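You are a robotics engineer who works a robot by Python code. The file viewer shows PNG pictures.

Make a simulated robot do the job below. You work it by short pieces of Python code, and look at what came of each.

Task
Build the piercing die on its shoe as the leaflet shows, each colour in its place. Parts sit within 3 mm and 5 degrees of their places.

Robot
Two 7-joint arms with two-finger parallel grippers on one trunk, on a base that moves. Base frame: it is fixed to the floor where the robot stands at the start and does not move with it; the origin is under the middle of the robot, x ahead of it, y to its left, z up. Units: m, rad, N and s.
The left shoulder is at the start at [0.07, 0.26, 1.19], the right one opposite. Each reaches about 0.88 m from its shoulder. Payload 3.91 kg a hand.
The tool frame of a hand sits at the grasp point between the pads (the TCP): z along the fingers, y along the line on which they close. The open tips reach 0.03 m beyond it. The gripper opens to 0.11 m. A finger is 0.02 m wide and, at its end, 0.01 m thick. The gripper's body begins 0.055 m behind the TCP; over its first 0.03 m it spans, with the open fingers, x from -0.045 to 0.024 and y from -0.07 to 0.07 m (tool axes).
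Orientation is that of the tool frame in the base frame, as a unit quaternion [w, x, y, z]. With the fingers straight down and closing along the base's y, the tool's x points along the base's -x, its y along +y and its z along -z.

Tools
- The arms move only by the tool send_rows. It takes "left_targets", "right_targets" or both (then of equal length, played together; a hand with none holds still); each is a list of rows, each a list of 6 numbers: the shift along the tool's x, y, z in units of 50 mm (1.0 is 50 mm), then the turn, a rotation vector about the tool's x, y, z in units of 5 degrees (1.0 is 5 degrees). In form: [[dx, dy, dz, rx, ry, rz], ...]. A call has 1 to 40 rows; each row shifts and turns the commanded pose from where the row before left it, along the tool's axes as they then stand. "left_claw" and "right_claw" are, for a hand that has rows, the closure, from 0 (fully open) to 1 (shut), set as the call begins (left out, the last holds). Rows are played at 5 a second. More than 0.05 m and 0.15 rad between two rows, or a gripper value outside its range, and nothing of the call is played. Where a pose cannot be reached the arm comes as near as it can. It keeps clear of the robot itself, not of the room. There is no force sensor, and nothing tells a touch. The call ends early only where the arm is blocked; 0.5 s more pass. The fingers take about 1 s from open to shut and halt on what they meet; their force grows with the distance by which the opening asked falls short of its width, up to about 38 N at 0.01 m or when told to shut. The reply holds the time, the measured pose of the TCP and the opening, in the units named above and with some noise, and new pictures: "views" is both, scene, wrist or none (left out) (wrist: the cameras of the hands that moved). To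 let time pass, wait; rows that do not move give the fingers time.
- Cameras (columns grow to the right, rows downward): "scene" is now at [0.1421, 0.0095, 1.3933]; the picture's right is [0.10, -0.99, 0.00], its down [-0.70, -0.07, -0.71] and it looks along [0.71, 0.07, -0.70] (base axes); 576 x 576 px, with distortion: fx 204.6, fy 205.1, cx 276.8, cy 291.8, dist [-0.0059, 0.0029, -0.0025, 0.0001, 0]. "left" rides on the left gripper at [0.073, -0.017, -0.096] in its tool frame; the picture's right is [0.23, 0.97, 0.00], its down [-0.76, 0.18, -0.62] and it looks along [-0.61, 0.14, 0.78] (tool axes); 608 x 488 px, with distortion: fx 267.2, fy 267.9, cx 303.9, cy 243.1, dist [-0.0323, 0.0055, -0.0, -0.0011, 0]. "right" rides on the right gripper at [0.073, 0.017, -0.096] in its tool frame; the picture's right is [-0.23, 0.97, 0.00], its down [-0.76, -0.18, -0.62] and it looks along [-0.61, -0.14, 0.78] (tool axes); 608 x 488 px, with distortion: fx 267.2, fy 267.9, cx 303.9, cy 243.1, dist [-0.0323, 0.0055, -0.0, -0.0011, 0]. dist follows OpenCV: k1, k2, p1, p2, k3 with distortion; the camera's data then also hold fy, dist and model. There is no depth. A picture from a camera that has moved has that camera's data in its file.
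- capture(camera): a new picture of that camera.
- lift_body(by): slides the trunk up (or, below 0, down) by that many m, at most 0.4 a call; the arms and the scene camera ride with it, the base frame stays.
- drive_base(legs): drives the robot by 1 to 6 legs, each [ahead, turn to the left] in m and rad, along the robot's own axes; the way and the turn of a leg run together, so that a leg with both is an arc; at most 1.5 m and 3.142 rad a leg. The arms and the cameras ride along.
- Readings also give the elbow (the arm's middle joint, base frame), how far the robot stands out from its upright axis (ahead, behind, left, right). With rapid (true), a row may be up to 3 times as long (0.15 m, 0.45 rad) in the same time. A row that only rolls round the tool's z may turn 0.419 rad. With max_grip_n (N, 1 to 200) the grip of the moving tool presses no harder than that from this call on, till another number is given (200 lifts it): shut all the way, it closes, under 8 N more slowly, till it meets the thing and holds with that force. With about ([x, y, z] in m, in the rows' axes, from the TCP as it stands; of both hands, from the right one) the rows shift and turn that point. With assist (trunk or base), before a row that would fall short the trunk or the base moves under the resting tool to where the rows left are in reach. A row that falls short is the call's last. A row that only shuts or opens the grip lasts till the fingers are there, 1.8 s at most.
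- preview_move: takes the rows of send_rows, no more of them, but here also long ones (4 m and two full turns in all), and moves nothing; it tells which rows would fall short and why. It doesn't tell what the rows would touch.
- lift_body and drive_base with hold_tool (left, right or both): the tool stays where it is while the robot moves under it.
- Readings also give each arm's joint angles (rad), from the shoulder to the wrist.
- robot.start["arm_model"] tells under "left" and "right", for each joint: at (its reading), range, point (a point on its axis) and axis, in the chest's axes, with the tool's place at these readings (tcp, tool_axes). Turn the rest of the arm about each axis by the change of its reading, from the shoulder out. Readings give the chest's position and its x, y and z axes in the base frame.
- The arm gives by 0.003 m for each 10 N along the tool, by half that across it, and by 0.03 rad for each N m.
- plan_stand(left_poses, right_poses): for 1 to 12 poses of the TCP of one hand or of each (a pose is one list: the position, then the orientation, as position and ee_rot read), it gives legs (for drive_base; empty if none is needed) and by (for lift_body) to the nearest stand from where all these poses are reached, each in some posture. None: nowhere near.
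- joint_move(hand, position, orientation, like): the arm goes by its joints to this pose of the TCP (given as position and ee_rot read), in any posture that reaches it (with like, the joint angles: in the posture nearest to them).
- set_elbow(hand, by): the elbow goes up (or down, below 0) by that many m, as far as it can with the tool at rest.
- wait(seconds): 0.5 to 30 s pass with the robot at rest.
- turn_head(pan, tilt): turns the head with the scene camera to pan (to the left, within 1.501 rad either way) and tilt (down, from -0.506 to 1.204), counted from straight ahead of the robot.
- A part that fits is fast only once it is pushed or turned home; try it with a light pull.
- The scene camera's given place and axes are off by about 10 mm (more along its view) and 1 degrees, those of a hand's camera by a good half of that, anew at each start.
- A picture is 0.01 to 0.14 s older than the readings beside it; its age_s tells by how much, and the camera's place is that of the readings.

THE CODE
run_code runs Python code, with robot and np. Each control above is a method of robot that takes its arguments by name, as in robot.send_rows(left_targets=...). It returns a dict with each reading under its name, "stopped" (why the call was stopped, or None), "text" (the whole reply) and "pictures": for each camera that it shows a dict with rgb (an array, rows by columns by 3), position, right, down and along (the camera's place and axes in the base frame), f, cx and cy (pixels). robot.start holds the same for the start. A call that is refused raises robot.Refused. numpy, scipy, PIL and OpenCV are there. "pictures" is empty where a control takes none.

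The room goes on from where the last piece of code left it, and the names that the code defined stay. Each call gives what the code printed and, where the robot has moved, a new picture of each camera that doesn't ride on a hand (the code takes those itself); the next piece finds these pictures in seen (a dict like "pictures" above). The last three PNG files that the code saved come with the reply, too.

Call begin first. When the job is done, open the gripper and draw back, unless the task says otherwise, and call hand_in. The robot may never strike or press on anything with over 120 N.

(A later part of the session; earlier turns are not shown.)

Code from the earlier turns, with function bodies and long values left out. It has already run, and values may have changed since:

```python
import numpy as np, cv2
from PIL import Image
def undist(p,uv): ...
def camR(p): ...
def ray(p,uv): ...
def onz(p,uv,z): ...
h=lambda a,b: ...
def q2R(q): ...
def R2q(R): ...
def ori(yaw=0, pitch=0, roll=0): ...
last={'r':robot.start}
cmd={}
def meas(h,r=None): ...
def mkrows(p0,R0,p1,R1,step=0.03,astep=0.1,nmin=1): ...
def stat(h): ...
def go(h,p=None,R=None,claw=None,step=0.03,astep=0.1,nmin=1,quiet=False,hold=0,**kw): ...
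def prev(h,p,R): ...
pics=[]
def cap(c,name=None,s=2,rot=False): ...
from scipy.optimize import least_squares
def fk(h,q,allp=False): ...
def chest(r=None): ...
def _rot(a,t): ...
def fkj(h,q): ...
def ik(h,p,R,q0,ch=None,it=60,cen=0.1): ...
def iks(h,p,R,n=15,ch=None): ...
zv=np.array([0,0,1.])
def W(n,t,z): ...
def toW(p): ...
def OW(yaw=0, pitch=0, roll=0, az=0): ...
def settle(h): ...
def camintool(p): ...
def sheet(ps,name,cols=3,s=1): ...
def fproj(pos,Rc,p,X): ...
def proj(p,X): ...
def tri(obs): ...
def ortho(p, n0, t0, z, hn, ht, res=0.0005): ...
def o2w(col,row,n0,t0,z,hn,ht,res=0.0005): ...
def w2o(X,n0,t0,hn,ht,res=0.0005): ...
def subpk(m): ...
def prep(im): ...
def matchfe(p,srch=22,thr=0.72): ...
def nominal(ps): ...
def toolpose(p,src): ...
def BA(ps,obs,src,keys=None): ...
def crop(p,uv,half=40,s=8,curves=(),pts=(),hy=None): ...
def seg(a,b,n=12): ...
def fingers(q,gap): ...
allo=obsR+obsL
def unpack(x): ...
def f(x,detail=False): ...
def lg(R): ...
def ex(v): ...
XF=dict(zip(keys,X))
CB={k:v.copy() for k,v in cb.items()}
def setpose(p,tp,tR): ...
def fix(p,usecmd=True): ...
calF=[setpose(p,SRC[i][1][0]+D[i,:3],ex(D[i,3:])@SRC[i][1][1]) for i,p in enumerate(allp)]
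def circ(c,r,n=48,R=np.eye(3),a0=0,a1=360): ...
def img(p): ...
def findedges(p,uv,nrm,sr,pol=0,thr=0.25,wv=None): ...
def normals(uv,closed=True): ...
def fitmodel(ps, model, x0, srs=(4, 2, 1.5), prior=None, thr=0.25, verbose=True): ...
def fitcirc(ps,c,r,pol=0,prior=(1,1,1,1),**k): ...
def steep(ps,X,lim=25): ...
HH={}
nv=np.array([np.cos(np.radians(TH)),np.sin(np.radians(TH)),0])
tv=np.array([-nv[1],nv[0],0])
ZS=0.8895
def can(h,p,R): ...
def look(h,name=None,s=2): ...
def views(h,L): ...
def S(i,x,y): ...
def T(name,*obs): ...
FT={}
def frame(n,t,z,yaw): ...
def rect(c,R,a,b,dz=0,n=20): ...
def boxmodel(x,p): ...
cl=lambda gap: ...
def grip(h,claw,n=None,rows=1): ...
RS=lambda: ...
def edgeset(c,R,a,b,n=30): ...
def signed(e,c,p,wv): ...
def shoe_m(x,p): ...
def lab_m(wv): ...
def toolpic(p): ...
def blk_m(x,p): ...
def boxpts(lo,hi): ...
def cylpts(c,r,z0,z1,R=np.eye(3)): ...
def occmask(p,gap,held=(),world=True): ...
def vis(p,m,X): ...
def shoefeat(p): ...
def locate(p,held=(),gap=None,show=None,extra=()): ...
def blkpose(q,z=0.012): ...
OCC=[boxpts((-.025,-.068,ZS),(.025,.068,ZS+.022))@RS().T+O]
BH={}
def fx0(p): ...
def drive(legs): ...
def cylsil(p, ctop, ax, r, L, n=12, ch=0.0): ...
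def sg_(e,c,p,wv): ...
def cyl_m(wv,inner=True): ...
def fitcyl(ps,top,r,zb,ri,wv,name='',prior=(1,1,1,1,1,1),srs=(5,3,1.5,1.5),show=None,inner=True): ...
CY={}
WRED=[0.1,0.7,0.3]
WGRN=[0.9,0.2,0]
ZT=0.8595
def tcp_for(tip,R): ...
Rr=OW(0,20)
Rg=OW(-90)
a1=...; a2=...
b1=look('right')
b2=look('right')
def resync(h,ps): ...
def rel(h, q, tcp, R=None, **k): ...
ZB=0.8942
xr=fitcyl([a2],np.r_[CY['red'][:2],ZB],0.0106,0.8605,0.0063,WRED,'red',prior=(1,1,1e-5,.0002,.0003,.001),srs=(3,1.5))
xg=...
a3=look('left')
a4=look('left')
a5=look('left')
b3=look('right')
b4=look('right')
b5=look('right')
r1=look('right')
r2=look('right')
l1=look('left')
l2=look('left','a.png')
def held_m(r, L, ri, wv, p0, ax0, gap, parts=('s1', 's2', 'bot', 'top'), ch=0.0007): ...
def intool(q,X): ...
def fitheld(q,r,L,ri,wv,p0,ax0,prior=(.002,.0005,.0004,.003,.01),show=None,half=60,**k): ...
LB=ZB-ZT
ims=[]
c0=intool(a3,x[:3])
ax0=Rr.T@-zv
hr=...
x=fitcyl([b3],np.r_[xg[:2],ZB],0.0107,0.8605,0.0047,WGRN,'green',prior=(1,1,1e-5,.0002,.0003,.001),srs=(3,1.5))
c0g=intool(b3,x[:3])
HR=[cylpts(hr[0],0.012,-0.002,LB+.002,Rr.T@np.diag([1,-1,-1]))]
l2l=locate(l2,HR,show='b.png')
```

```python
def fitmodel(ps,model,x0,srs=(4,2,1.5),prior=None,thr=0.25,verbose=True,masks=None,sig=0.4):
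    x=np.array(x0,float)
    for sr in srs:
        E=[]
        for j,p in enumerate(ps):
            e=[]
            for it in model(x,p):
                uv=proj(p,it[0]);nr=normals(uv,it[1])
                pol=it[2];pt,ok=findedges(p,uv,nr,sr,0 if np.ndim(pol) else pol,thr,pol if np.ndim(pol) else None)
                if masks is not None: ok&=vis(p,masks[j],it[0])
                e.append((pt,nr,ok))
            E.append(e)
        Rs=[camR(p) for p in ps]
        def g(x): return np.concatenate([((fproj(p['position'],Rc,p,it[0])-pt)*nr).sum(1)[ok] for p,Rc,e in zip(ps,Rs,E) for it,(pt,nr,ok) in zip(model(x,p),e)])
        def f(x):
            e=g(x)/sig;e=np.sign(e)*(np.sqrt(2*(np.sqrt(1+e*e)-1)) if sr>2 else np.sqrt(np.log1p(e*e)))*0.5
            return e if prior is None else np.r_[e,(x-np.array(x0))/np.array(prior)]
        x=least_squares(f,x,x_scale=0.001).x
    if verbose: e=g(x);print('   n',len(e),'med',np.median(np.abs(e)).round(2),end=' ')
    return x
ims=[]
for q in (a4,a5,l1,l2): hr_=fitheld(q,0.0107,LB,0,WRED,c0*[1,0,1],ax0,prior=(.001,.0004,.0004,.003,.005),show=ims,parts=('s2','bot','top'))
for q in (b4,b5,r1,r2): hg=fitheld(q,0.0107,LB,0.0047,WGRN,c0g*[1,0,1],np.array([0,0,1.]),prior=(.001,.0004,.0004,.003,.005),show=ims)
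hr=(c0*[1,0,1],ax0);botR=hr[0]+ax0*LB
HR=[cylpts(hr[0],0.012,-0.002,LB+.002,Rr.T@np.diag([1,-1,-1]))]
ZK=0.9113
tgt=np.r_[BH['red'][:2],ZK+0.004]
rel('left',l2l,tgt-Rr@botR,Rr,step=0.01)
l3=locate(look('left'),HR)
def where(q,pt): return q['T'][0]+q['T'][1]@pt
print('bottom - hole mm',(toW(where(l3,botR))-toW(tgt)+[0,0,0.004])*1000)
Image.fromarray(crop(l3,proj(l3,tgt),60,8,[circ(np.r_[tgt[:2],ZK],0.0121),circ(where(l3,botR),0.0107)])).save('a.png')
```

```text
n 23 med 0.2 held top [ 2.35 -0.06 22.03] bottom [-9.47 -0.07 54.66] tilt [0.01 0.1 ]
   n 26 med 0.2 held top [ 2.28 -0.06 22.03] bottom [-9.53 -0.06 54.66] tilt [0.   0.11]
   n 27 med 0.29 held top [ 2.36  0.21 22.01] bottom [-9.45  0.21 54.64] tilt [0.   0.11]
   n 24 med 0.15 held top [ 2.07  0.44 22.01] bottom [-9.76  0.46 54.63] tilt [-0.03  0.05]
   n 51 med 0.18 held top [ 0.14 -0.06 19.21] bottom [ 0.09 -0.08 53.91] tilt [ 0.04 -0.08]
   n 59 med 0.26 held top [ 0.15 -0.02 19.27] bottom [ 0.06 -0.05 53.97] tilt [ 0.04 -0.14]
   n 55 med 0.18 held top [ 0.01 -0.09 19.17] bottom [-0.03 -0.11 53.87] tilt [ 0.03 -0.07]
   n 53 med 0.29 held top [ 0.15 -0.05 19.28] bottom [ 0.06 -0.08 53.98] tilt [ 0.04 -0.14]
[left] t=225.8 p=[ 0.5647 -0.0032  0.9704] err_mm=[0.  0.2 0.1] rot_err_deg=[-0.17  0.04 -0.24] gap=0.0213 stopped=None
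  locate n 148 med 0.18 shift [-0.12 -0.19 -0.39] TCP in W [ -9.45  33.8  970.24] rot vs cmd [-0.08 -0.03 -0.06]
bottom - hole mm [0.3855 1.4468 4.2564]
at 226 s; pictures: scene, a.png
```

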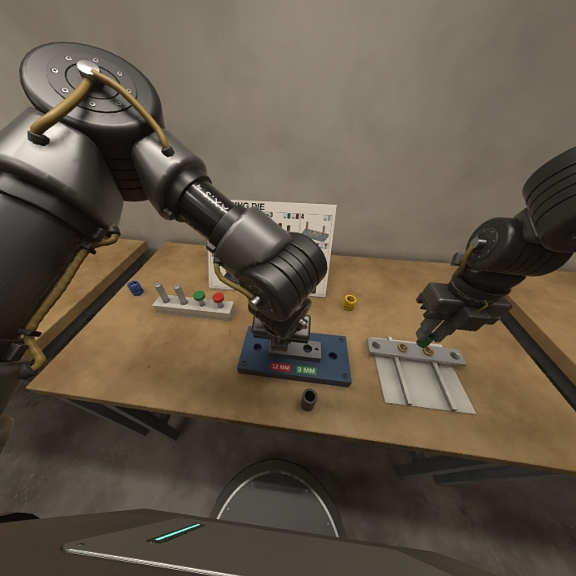

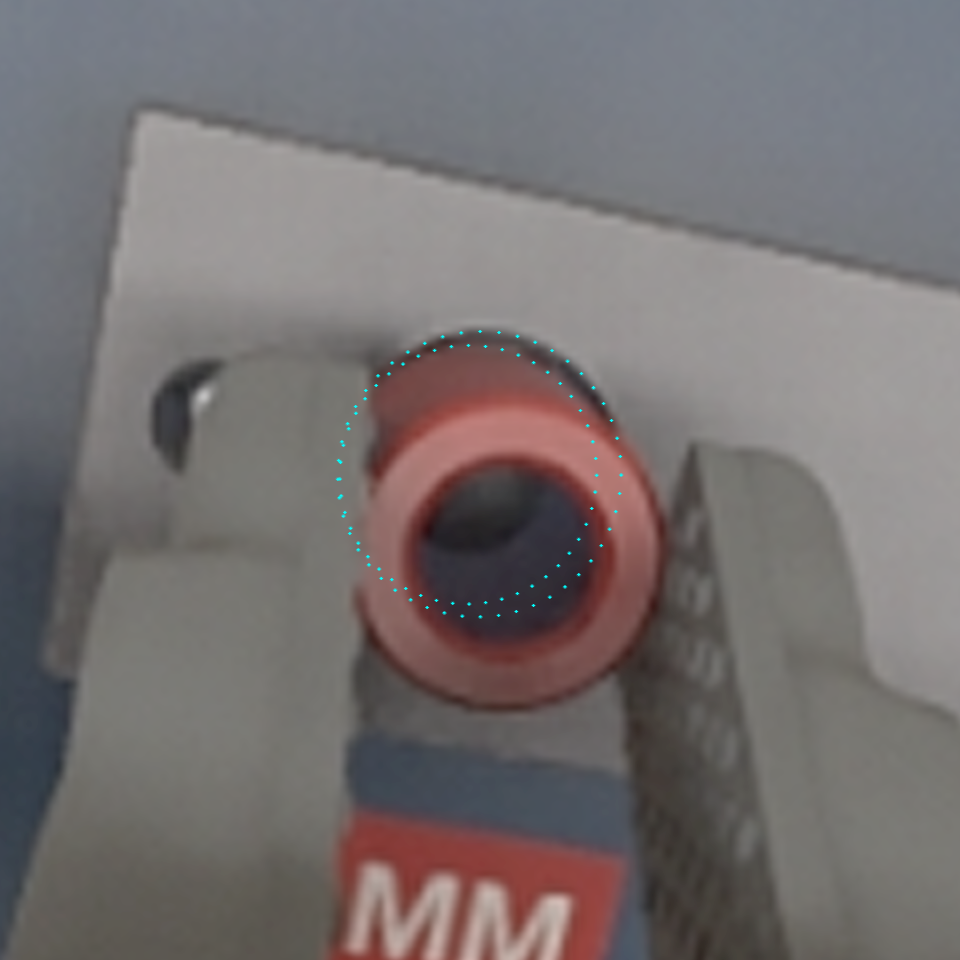

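```python
def err(q,pt,tgt): return np.array(tgt)-where(q,pt)
def align(h,q,pt,tgt,held,tol=0.0003,it=4,gain=0.9,ztol=0.001):
    for i in range(it):
        e=err(q,pt,tgt);print('   err n,t,z',(np.array([e@nv,e@tv,e[2]])*1000).round(2))
        if np.linalg.norm(e[:2])<tol and abs(e[2])<ztol: break
        go(h,cmd[h][0]+e*[gain,gain,1],step=0.005,quiet=True);q=locate(look(h),held)
    else:
        e=err(q,pt,tgt);print('   final err n,t,z',(np.array([e@nv,e@tv,e[2]])*1000).round(2))
    return q
def down(h,dz,pt,tgt,held,step=0.0015,dxy=(0,0,0)):
    go(h,cmd[h][0]+[0,0,-dz]+np.array(dxy),step=step,quiet=True);q=locate(look(h),held);w=where(q,pt);e=w-np.r_[tgt[:2],0]
    print('   part n,t off',(np.array([e@nv,e@tv])*1000).round(2),'z',round(w[2]*1000,2),'lag z',round((q['T'][0][2]-cmd[h][0][2])*1000,2),'gap',last['r'][h+'_finger_gap']);return q
l4=align('left',l3,botR,np.r_[tgt[:2],ZK+0.002],HR)
l5=down('left',0.006,botR,tgt,HR)
ims=[];fitheld(l5,0.0107,LB,0,WRED,hr[0],ax0,prior=(.001,.0004,.0004,.003,.005),parts=('top',))
sheet([crop(q,proj(q,tgt),45,8,[circ(np.r_[tgt[:2],ZK],0.0121)]) for q in(l4,l5)],'a.png',2)
```

```text
err n,t,z [-0.39 -1.45 -2.26]
  locate n 141 med 0.17 shift [-0.24 -0.3  -0.03] TCP in W [-10.22  33.16 967.82] rot vs cmd [-0.09 -0.03 -0.07]
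   err n,t,z [ 0.39 -0.8   0.16]
  locate n 145 med 0.16 shift [ 0.22 -0.43  0.51] TCP in W [ -9.09  31.49 968.07] rot vs cmd [-0.08 -0.03 -0.06]
   err n,t,z [-0.74  0.86 -0.09]
  locate n 144 med 0.18 shift [-0.14 -0.53 -0.57] TCP in W [ -9.95  32.19 967.8 ] rot vs cmd [-0.07 -0.02 -0.05]
   err n,t,z [0.12 0.15 0.18]
  locate n 142 med 0.18 shift [ 0.38 -0.22 -0.24] TCP in W [ -9.79  32.25 961.8 ] rot vs cmd [-0.07 -0.02 -0.07]
   part n,t off [ 0.04 -0.09] z 907.11 lag z -0.31 gap 0.0213
   n 10 med 0.18 held top [ 2.04  0.38 21.96] bottom [-9.83  0.38 54.57] tilt [-0. -0.]
at 231 s; pictures: scene, a.png
```

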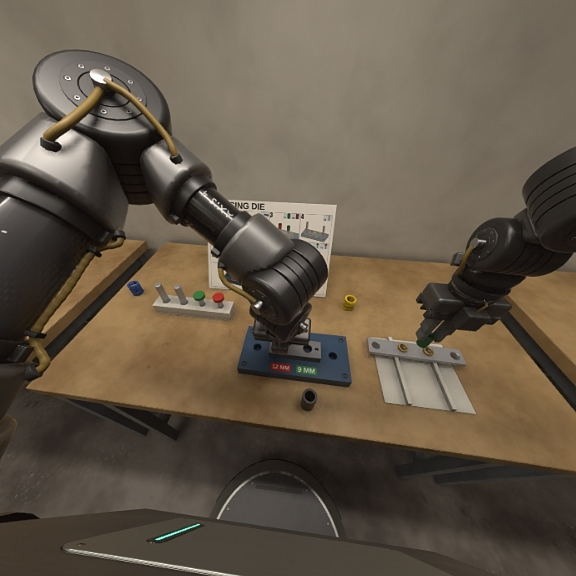

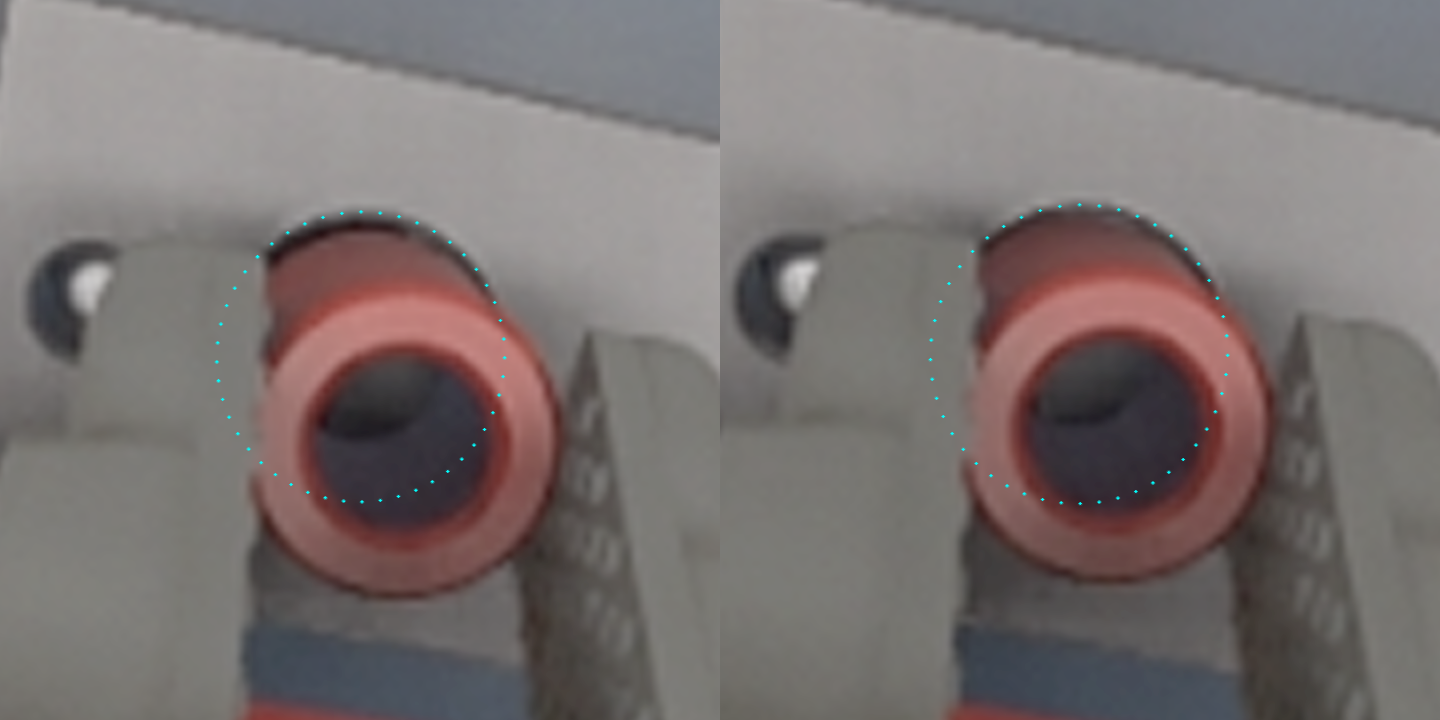

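```python
l6=down('left',0.009,botR,tgt,HR)
l7=down('left',0.0083,botR,tgt,HR)
fitheld(l7,0.0107,LB,0,WRED,hr[0],ax0,prior=(.001,.0004,.0004,.003,.005),parts=('top',))
grip('left',cl(0.045))
l8=locate(look('left'),HR)
go('left',cmd['left'][0]+[0,0,0.06],step=0.015,quiet=True);l9=locate(look('left'))
go('left',W(0.05,0.33,1.07),OW(),quiet=True)
OCC.append(cylpts(np.r_[BH['red'][:2],0],0.0115,ZK,ZS+LB+0.001))
botG=np.array([0,0,0.0192+LB]);HG=[cylpts([0,0,0],0.012,0.017,0.056)]
tg=np.r_[BH['green'][:2],ZK+0.004];Rg=OW(0)
go('right',tg-Rg@botG+[0,0,0.05],Rg,quiet=True);go('right',tg-Rg@botG+[0,0,0.004],step=0.01,quiet=True)
g1=locate(look('right'),HG,show='b.png')
ims=[];hg=fitheld(g1,0.0107,LB,0.0047,WGRN,c0g*[0,0,1],np.array([0,0,1.]),prior=(.001,.0004,.0004,.003,.005),show=ims)
print(err(g1,botG,tg)*1000)
sheet([crop(q,proj(q,tgt),60,4) for q in(l7,l8,l9)]+ims,'a.png',4)
```

```text
locate n 135 med 0.17 shift [-0.22 -0.16  0.21] TCP in W [ -9.98  32.63 953.55] rot vs cmd [-0.18 -0.17 -0.09]
   part n,t off [-0.05  0.14] z 898.89 lag z 0.44 gap 0.0213
  locate n 125 med 0.18 shift [ 0.5  -0.09  0.29] TCP in W [ -9.58  32.34 945.32] rot vs cmd [-0.09 -0.03 -0.03]
   part n,t off [ 0.25 -0.01] z 890.64 lag z 0.51 gap 0.0213
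   n 6 med 0.24 held top [ 2.98  0.28 22.09] bottom [-8.89  0.28 54.7 ] tilt [-0.    0.01]
[left] t=235.9 p=[ 0.5657 -0.0047  0.9449] err_mm=[1.3 0.1 0.1] rot_err_deg=[-0.08 -0.06  0.  ] gap=0.0453 stopped=None
  locate n 141 med 0.16 shift [ 0.55 -0.08  0.21] TCP in W [ -9.37  32.21 945.15] rot vs cmd [-0.09 -0.03 -0.03]
  locate n 172 med 0.14 shift [-0.04 -0.42 -0.07] TCP in W [ -10.01   31.76 1004.42] rot vs cmd [-0.07 -0.   -0.05]
  locate n 95 med 0.3 shift [0.09 0.32 0.32] TCP in W [ -0.08 -31.03 973.67] rot vs cmd [0.   0.   0.12]
   n 38 med 0.13 held top [ 0.57  0.13 19.18] bottom [ 0.57  0.13 53.88] tilt [0.   0.01]
[ 0.2921 -0.4575 -4.4726]
at 246 s; pictures: scene, b.png, a.png
```

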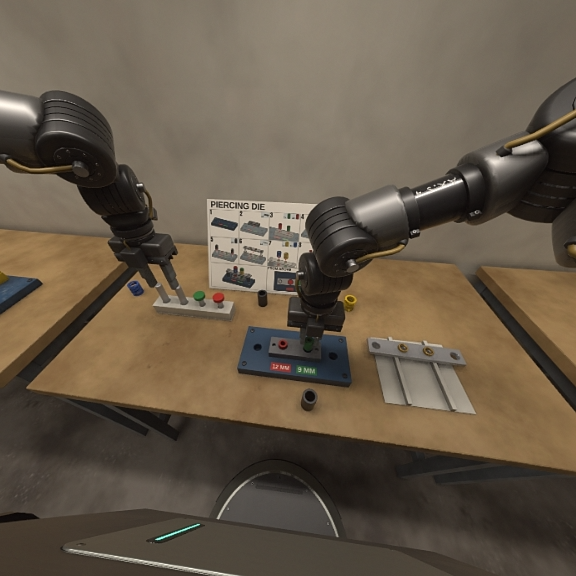

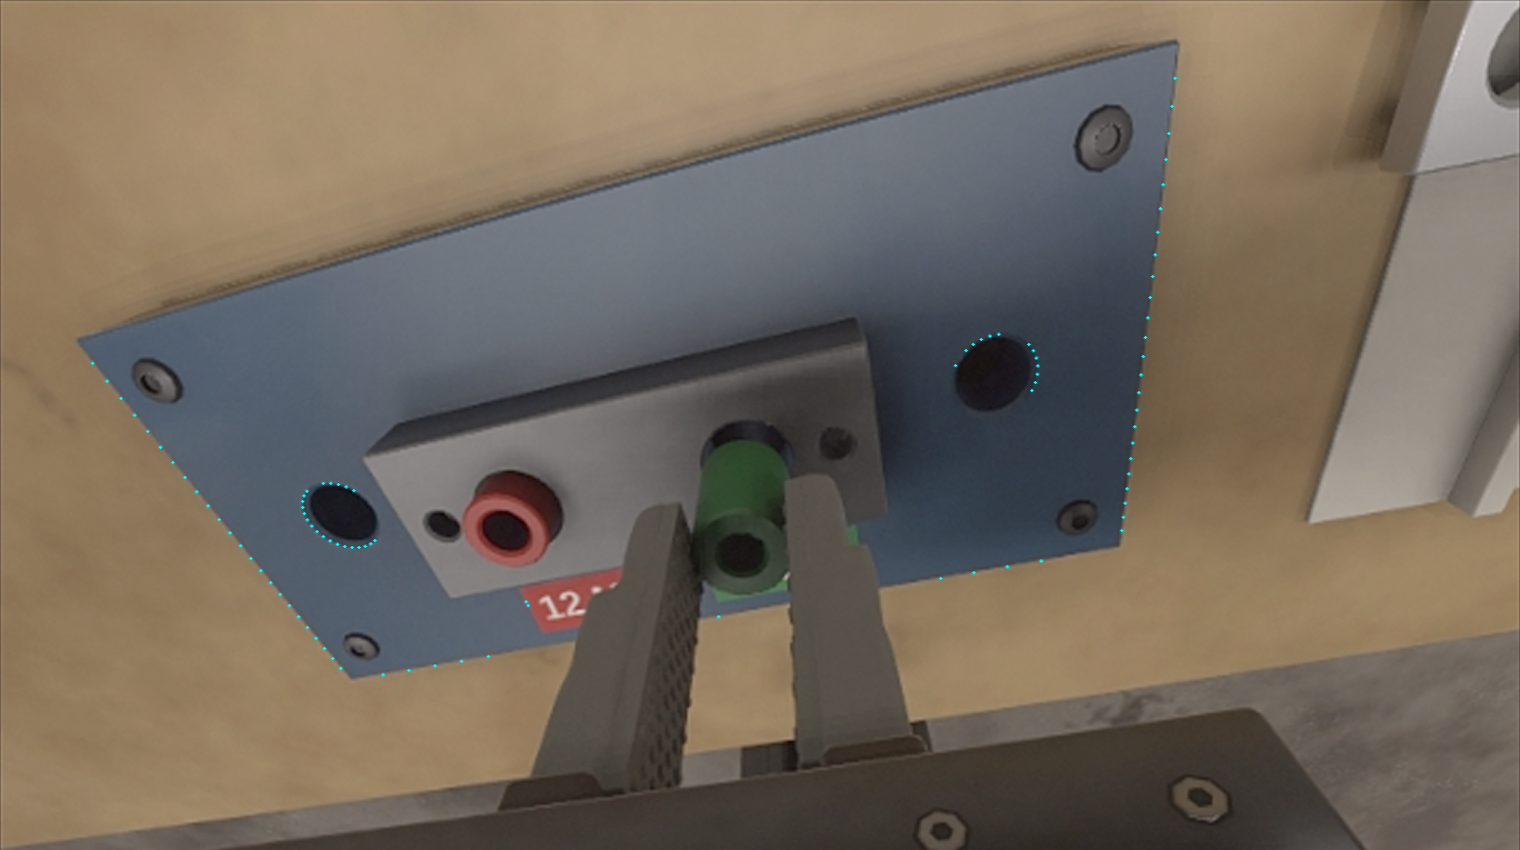

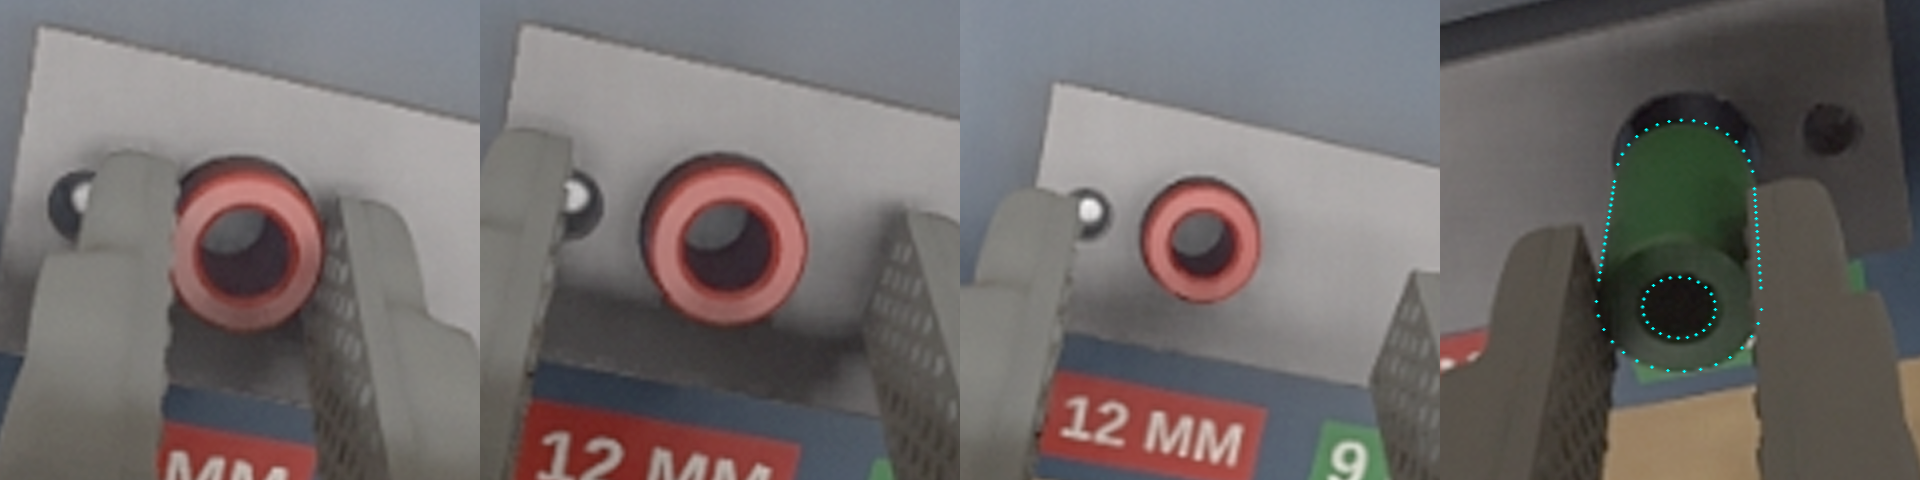

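```python
BO={}
for k in ['b1','b2','b3','b4']:
    ps=[p for p,o in zip(calF,allo) if k in o]
    BO[k]=fitcirc(ps,np.r_[XF[k][:2],0.8897],0.0063,1,srs=(2,1.5,1.2))
_sf=shoefeat
def shoefeat(p): return _sf(p)+[(circ(v[:3],v[3],20),True,1,0.35) for v in BO.values()]
botG=np.array([0.0003,0,0.0192+LB])
g1=locate(fix(pics[g1['id']]),HG)
g2=align('right',g1,botG,np.r_[tg[:2],ZK+0.002],HG,gain=0.7)
g3=down('right',0.006,botG,tg,HG)
ims=[];hg=fitheld(g3,0.0107,LB,0.0047,WGRN,c0g*[0,0,1],np.array([0,0,1.]),prior=(.001,.0004,.0004,.003,.005),show=ims,parts=('s1','s2','top'))
sheet([crop(q,proj(q,tg),60,4,[circ(np.r_[tg[:2],ZK],0.0121)]) for q in(g2,g3)]+ims,'a.png',3)
```

```text
n 567 med 0.14 circle [ 49.82 124.7  889.44] dia 12.78
   n 284 med 0.15 circle [  49.91 -124.75  889.92] dia 12.65
   n 653 med 0.12 circle [-49.94 124.71 889.36] dia 12.85
   n 658 med 0.14 circle [ -49.92 -124.86  889.39] dia 12.9
  locate n 165 med 0.19 shift [0.01 0.23 0.26] TCP in W [ -0.19 -31.09 973.61] rot vs cmd [0.01 0.   0.1 ]
   err n,t,z [-0.06 -0.47 -6.41]
  locate n 168 med 0.17 shift [ 0.49  0.13 -0.06] TCP in W [ -0.36 -32.11 967.51] rot vs cmd [ 0.01 -0.01  0.1 ]
   err n,t,z [ 0.1   0.55 -0.31]
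  locate n 166 med 0.17 shift [ 0.45 -0.    0.06] TCP in W [ -0.38 -32.11 967.57] rot vs cmd [ 0.03 -0.05  0.09]
   err n,t,z [ 0.08  0.54 -0.37]
  locate n 166 med 0.2 shift [0.08 0.56 0.  ] TCP in W [ -0.01 -30.9  966.77] rot vs cmd [ 0.02 -0.05  0.08]
   err n,t,z [-0.29 -0.66  0.43]
  locate n 168 med 0.19 shift [-0.24 -0.02  0.57] TCP in W [ -0.53 -31.82 966.93] rot vs cmd [ 0.04 -0.05  0.09]
   final err n,t,z [0.23 0.26 0.27]
  locate n 172 med 0.2 shift [-0.44  0.21  0.17] TCP in W [ -0.23 -31.66 960.99] rot vs cmd [ 0.05 -0.1   0.07]
   part n,t off [ 0.12 -0.1 ] z 907.09 lag z 0.45 gap 0.021
   n 27 med 0.21 held top [ 0.34  0.02 19.2 ] bottom [ 0.34  0.02 53.9 ] tilt [-0.01 -0.01]
at 252 s; pictures: scene, a.png
```

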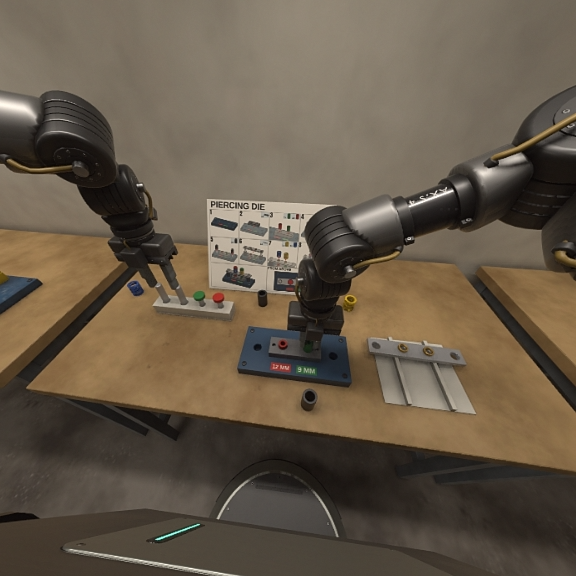

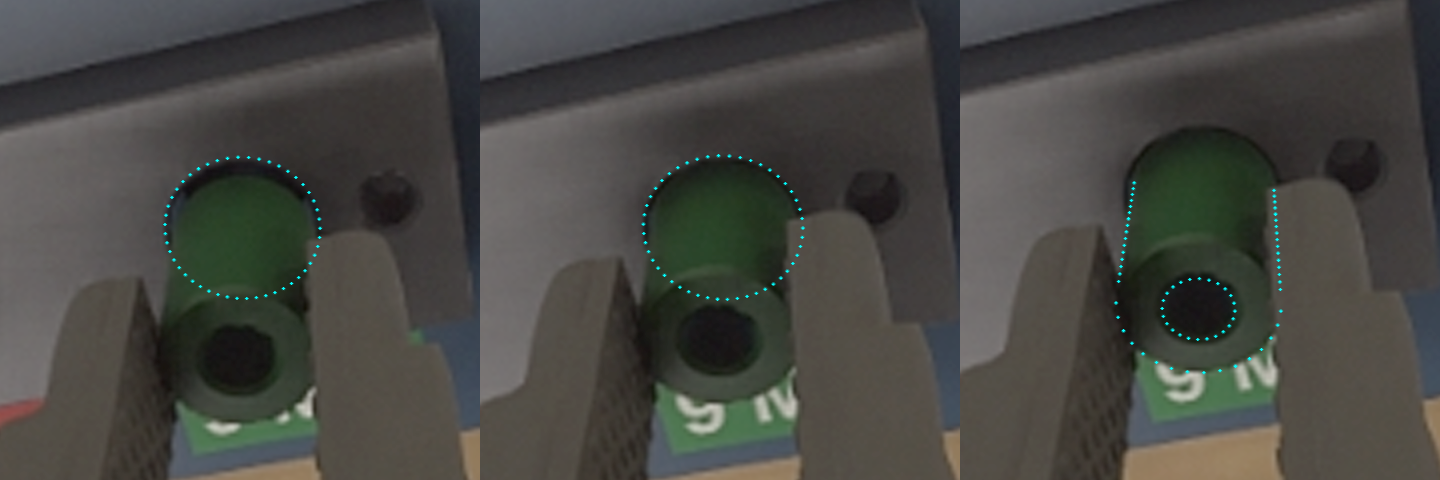

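```python
g4=down('right',0.009,botG,tg,HG)
g5=down('right',0.0087,botG,tg,HG)
grip('right',cl(0.04))
go('right',cmd['right'][0]+[0,0,0.05],step=0.015,quiet=True)
OCC.append(cylpts(np.r_[BH['green'][:2],0],0.0115,ZK,ZS+LB+0.001))
grip('right',cl(0.11))
VB2=[locate(p) for p in views('right',[(-0.02,0.0,1.0,0),(0,-0.03,1.0,-60),(0.02,-0.03,1.0,-10)])]
BT={}
BT['red']=fitcirc(VB2+[l9],np.r_[BH['red'][:2],ZS+LB],0.0063,1,srs=(2,1.5));BT['green']=fitcirc(VB2,np.r_[BH['green'][:2],ZS+LB],0.0047,1,srs=(2,1.5))
sheet([crop(p,proj(p,W(0,0,0.915)),130,3,[circ(v[:3],v[3],16) for v in BT.values()],hy=90) for p in VB2],'a.png',2)
go('right',W(-0.02,-0.25,1.06),OW(),quiet=True)
```

```text
locate n 172 med 0.24 shift [ 0.   -0.04  0.37] TCP in W [  0.26 -31.34 952.35] rot vs cmd [ 0.01 -0.03  0.08]
   part n,t off [0.54 0.21] z 898.45 lag z 0.8 gap 0.021
  locate n 167 med 0.25 shift [0.19 0.17 0.97] TCP in W [  0.16 -31.4  943.74] rot vs cmd [0.01 0.02 0.05]
   part n,t off [0.39 0.16] z 889.84 lag z 0.9 gap 0.021
[right] t=256.6 p=[ 0.5936 -0.0621  0.9426] err_mm=[ 0.   0.5 -0.2] rot_err_deg=[0.  0.  0.1] gap=0.0404 stopped=None
[right] t=258.9 p=[ 0.5949 -0.0626  0.9928] err_mm=[ 1.3 -0.  -0. ] rot_err_deg=[ 0.02 -0.11  0.1 ] gap=0.1097 stopped=None
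  locate n 263 med 0.13 shift [0.14 0.3  0.03] TCP in W [-19.18  -0.36 999.63] rot vs cmd [-0.01  0.01  0.05]
  locate n 247 med 0.13 shift [-0.18 -0.04 -0.78] TCP in W [ -0.43 -30.3  999.4 ] rot vs cmd [ 0.05  0.11 -0.  ]
  locate n 153 med 0.14 shift [-0.15 -0.05  0.21] TCP in W [  20.45  -30.57 1000.4 ] rot vs cmd [-0.05 -0.03 -0.04]
   n 186 med 0.32 circle [  0.19  32.52 922.27] dia 13.04
   n 131 med 0.16 circle [ -0.15 -31.17 922.39] dia 9.75
at 268 s; pictures: scene, a.png
```

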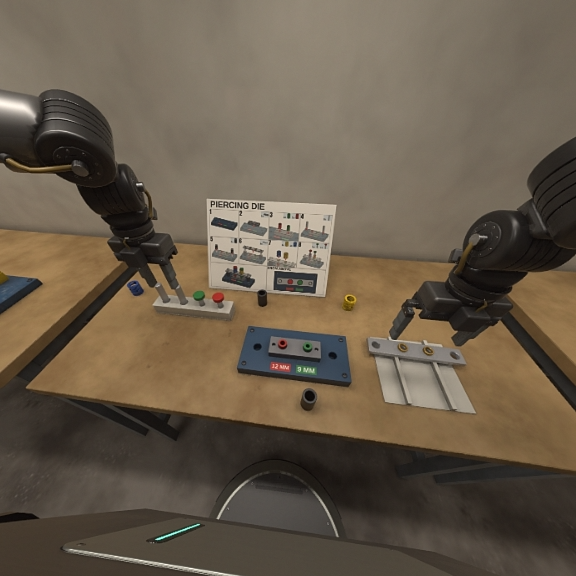

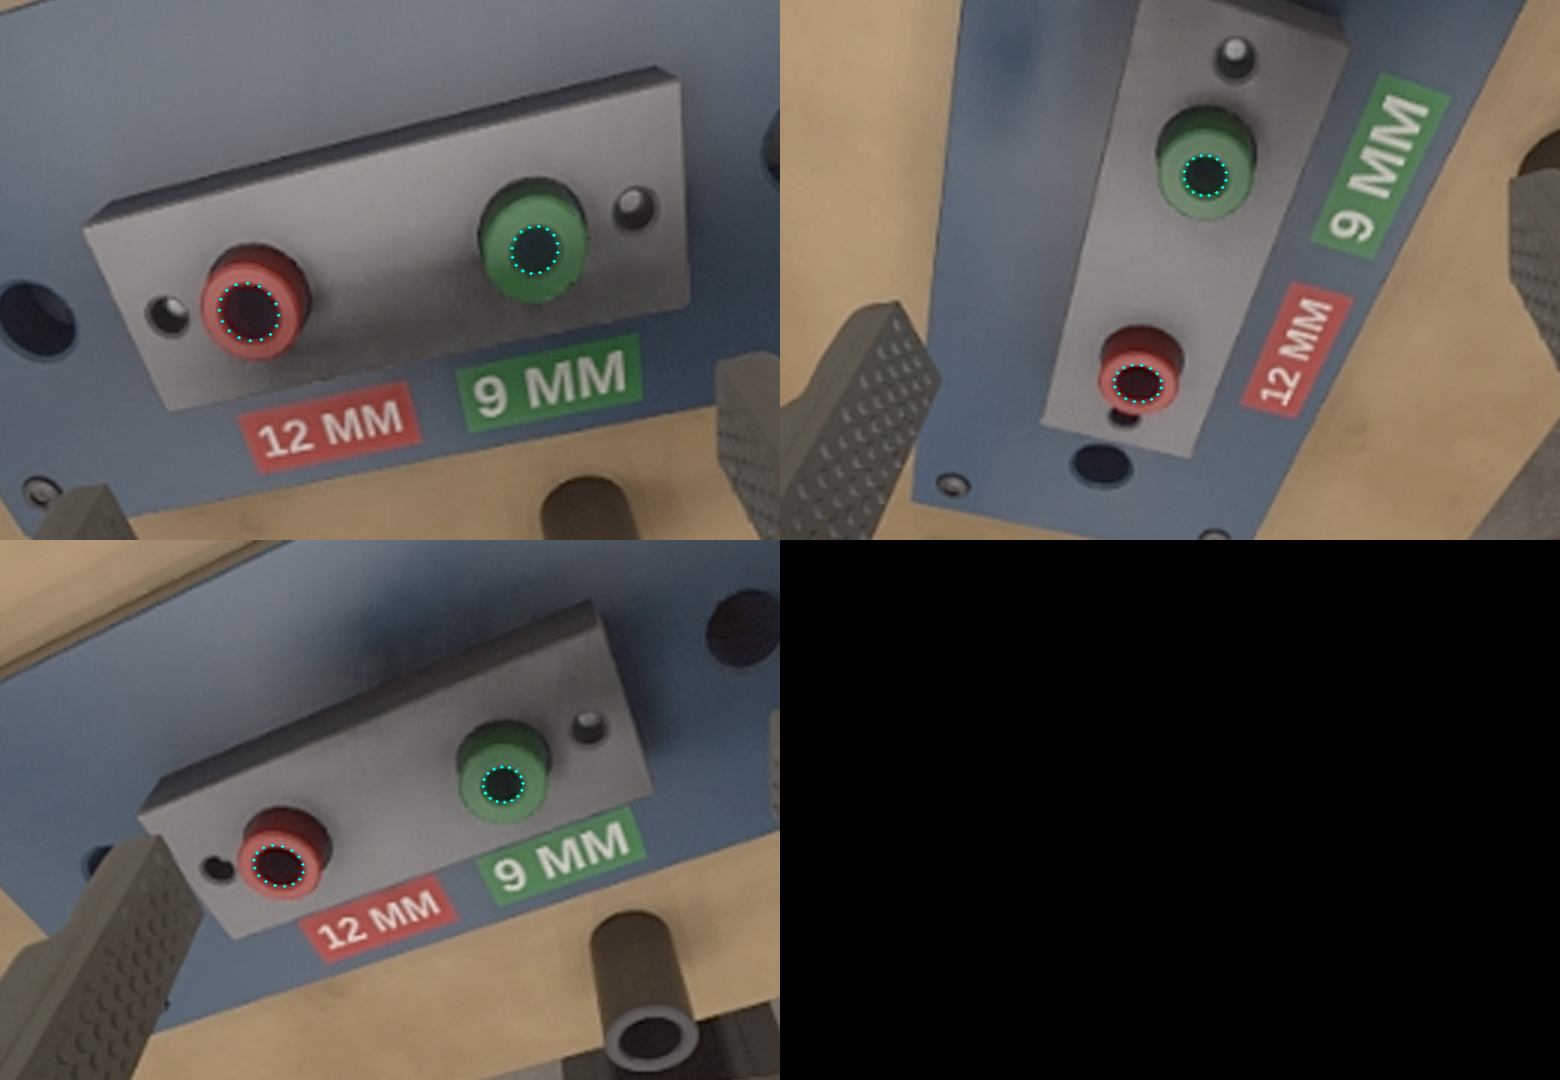

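```python
for z in (0.96,1.03):
    for yaw in (0,-45):
        q_,e=ik('left',W(0,-0.1,z),OW(yaw),last['r']['left_joint angles']);print(z,yaw,q_.round(2),e)
Rp=OW(0)
grip('left',cl(0.042))
go('left',np.r_[FT['p2'][:2],1.05],Rp,quiet=True);pa=look('left')
go('left',np.r_[FT['p2'][:2],1.015],Rp,step=0.01);pb=look('left','b.png')
def pil_m(x,p):
    S_=cylsil(p,x[:3]-[0,0,0.003],-zv,x[3],0.06,16);return [(S_['s1'],False,0),(S_['s2'],False,0),(circ(x[:3],x[4],32),True,-1)]
xp=fitmodel([pa,pb],pil_m,np.r_[FT['p2'][:3],0.0097,0.0078],prior=[.003,.003,.0005,.001,.001]);print(toW(xp[:3])*1000,xp[3:]*2000)
sheet([crop(q,proj(q,xp[:3]-[0,0,0.03]),70,4,[i[0] for i in pil_m(xp,q)]) for q in (pa,pb)],'a.png',2)
```

```text
0.96 0 [ 1.95 -0.32 -1.94  1.52 -1.09  0.38  0.27] 1.8463195827281384e-16
0.96 -45 [ 1.95 -0.32 -1.94  1.52 -1.09  0.38 -0.52] 3.379462171739212e-16
1.03 0 [ 2.13 -0.3  -1.92  1.53 -1.06  0.55  0.28] 1.5515838457795457e-16
1.03 -45 [ 2.13 -0.3  -1.92  1.53 -1.06  0.55 -0.5 ] 4.2841699744536696e-16
[left] t=269.0 p=[0.5304 0.2979 1.0689] err_mm=[-0.7  0.9 -1.1] rot_err_deg=[-0.34 -0.05 -0.02] gap=0.0425 stopped=None
[left] t=271.9 p=[0.5883 0.3487 1.0139] err_mm=[ 0.5  1.4 -1.1] rot_err_deg=[-0.21 -0.15 -0.02] gap=0.0425 stopped=None
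   n 81 med 0.17 [120.0275 359.6122 968.9074] [19.541  16.2763]
at 272 s; pictures: scene, b.png, a.png
```

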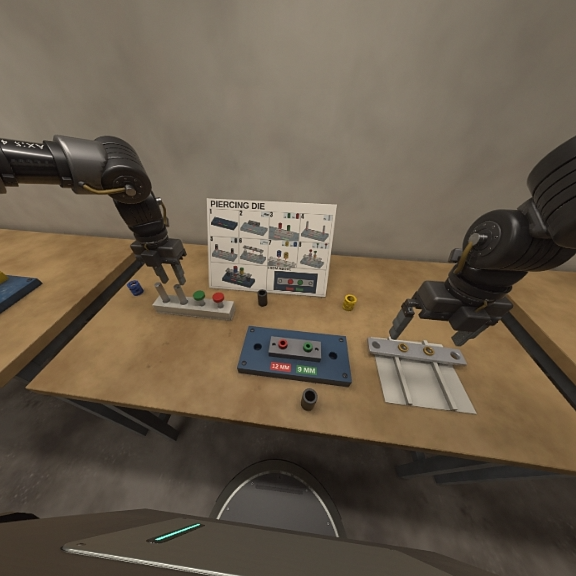

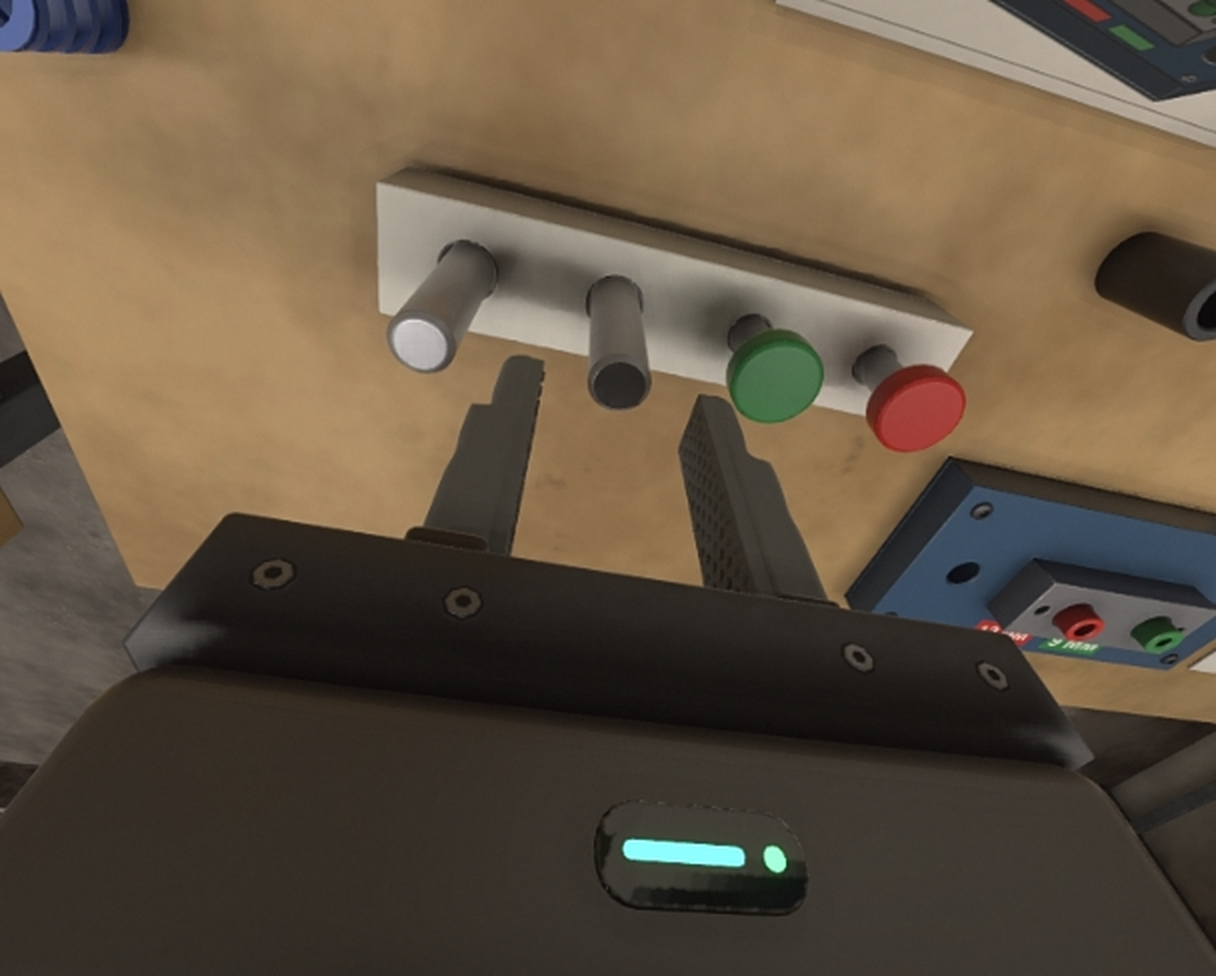

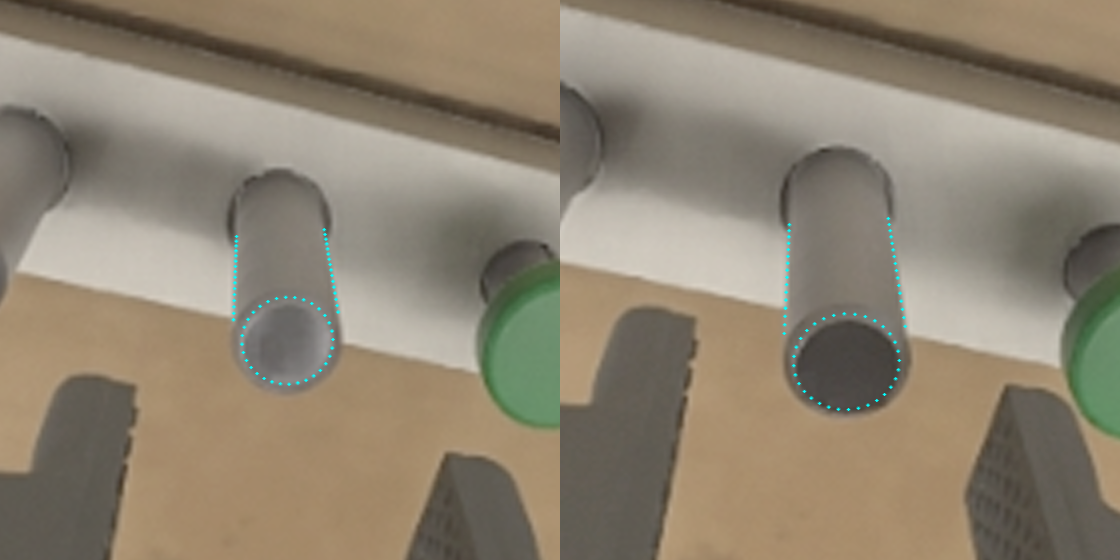

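```python
def pil_m(x,p):
    S_=cylsil(p,x[:3]-[0,0,0.002],-zv,x[3],0.06,16);return [(S_['s1'],False,0),(S_['s2'],False,0),(S_['top'],False,0),(circ(x[:3],x[4],32),True,0)]
def fitpil(q,x0):
    x=fitmodel([q],pil_m,np.r_[x0[:2],0.969,0.0097,0.0077],prior=[.003,.003,1e-5,.0002,.0002],srs=(2,1.5,1.2));print('pillar',toW(x[:3])*1000,x[3:]*2000);return x
xp=fitpil(pb,FT['p2'])
rel('left',pb,np.r_[xp[:2],0.967],Rp,step=0.008)
pc=look('left');xp=fitpil(pc,xp);cP=intool(pc,xp[:3]);print(cP*1000)
grip('left',1.0,30);pd=look('left')
go('left',cmd['left'][0]+[0,0,0.045],step=0.004);go('left',cmd['left'][0]+[0,0,0.075],step=0.015);pe=look('left')
sheet([crop(q,(304,200),90,3) for q in (pc,pd,pe)],'a.png',3)
```

```text
n 71 med 0.16 pillar [119.2126 359.2274 969.    ] [19.6103 15.7852]
[left] t=274.0 p=[0.5881 0.3464 0.9661] err_mm=[ 0.3  1.2 -1.6] rot_err_deg=[-0.23 -0.04 -0.02] gap=0.0425 stopped=None
   n 72 med 0.16 pillar [119.3623 359.8403 969.0001] [19.7203 15.8062]
[ 0.274  -0.1508 -2.0157]
[left] t=275.8 p=[0.588  0.3465 0.9659] err_mm=[ 0.2  1.3 -1.8] rot_err_deg=[-0.21 -0.15 -0.02] gap=0.0195 stopped=None
[left] t=279.2 p=[0.5878 0.3477 1.0111] err_mm=[ 0.   2.5 -1.6] rot_err_deg=[-0.1  -0.13 -0.02] gap=0.0195 stopped=None
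[left] t=280.7 p=[0.5894 0.3466 1.0845] err_mm=[ 1.6  1.4 -3.2] rot_err_deg=[-0.1  -0.13 -0.02] gap=0.0195 stopped=None
at 281 s; pictures: scene, a.png
```

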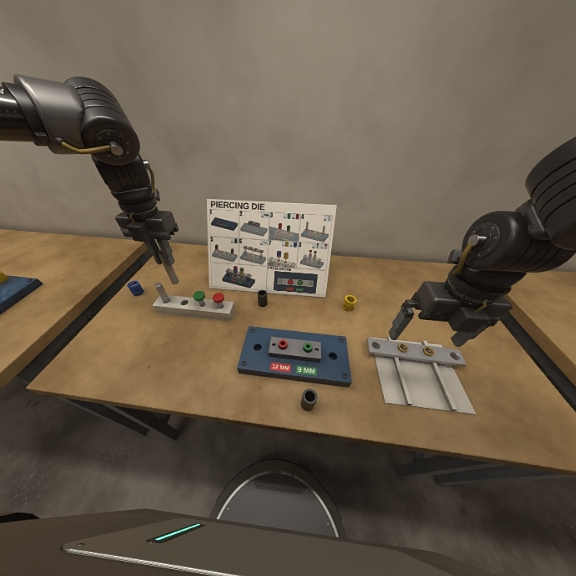

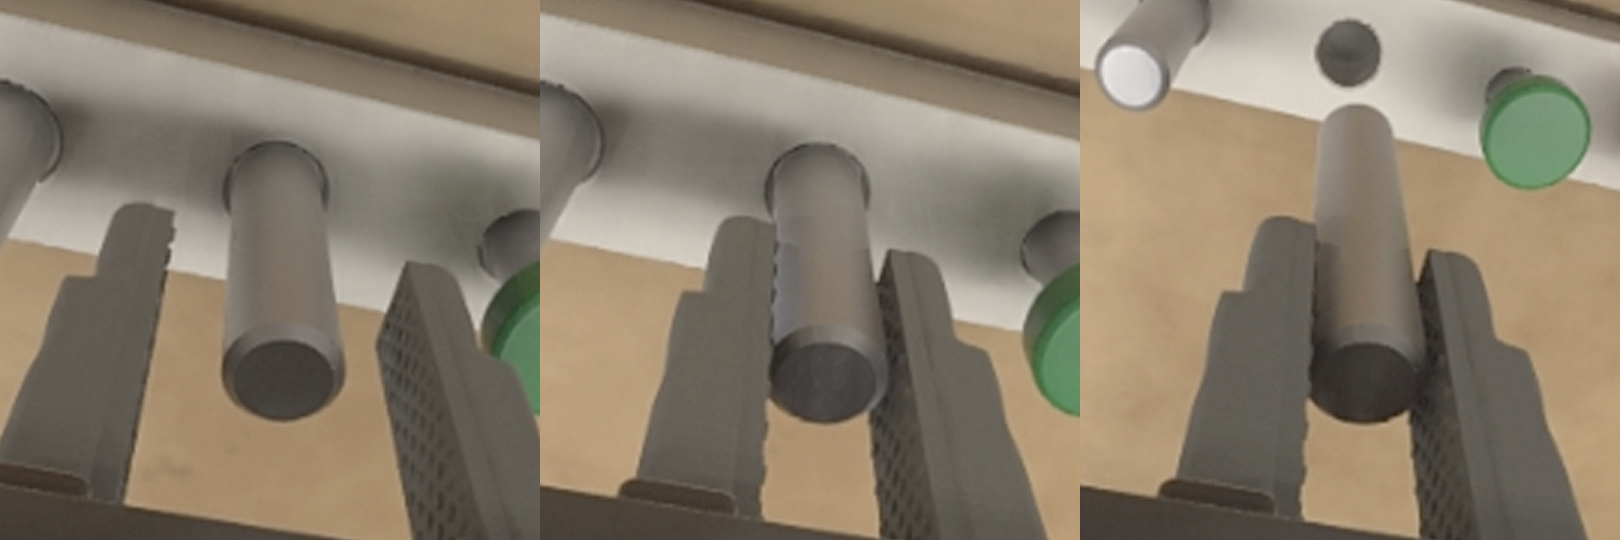

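```python
go('left',W(0.02,0.25,1.085),step=0.025,quiet=True)
go('left',W(0,-0.05,1.07),step=0.025,quiet=True)
Rside=OW(-90,45,0,90);pside=W(0.0,-0.225,0.975)
go('right',W(0,-0.27,1.03),OW(-90),quiet=True)
if can('right',pside,Rside): go('right',pside,Rside)
print(last['r']['right_joint angles'])
pp=np.r_[HH['hR'][:2],1.02]
if can('left',pp,Rp): go('left',pp,Rp,step=0.01)
print(last['r']['left_joint angles'])
HP=[cylpts([0,0,0],0.011,-0.004,0.108)]
q1=locate(look('left','a.png'),HP);s1=look('right','b.png')
```

```text
[right] t=291.7 p=[ 0.6537 -0.247   0.9737] err_mm=[ 1.1 -0.2 -1.3] rot_err_deg=[ 0.06  0.19 -0.32] gap=0.1097 stopped=None
[1.838, 1.124, -2.042, 2.162, -0.611, 0.342, 1.161]
[left] t=293.7 p=[ 0.6151 -0.1271  1.0189] err_mm=[ 0.6  0.5 -1.1] rot_err_deg=[-0.23 -0.04 -0.02] gap=0.0195 stopped=None
[2.075, -0.295, -1.894, 1.527, -1.105, 0.499, 0.26]
  locate n 176 med 0.14 shift [ 0.33 -0.03 -0.22] TCP in W [   0.93  -99.45 1019.38] rot vs cmd [-0.13 -0.03 -0.04]
at 295 s; pictures: scene, a.png, b.png
```

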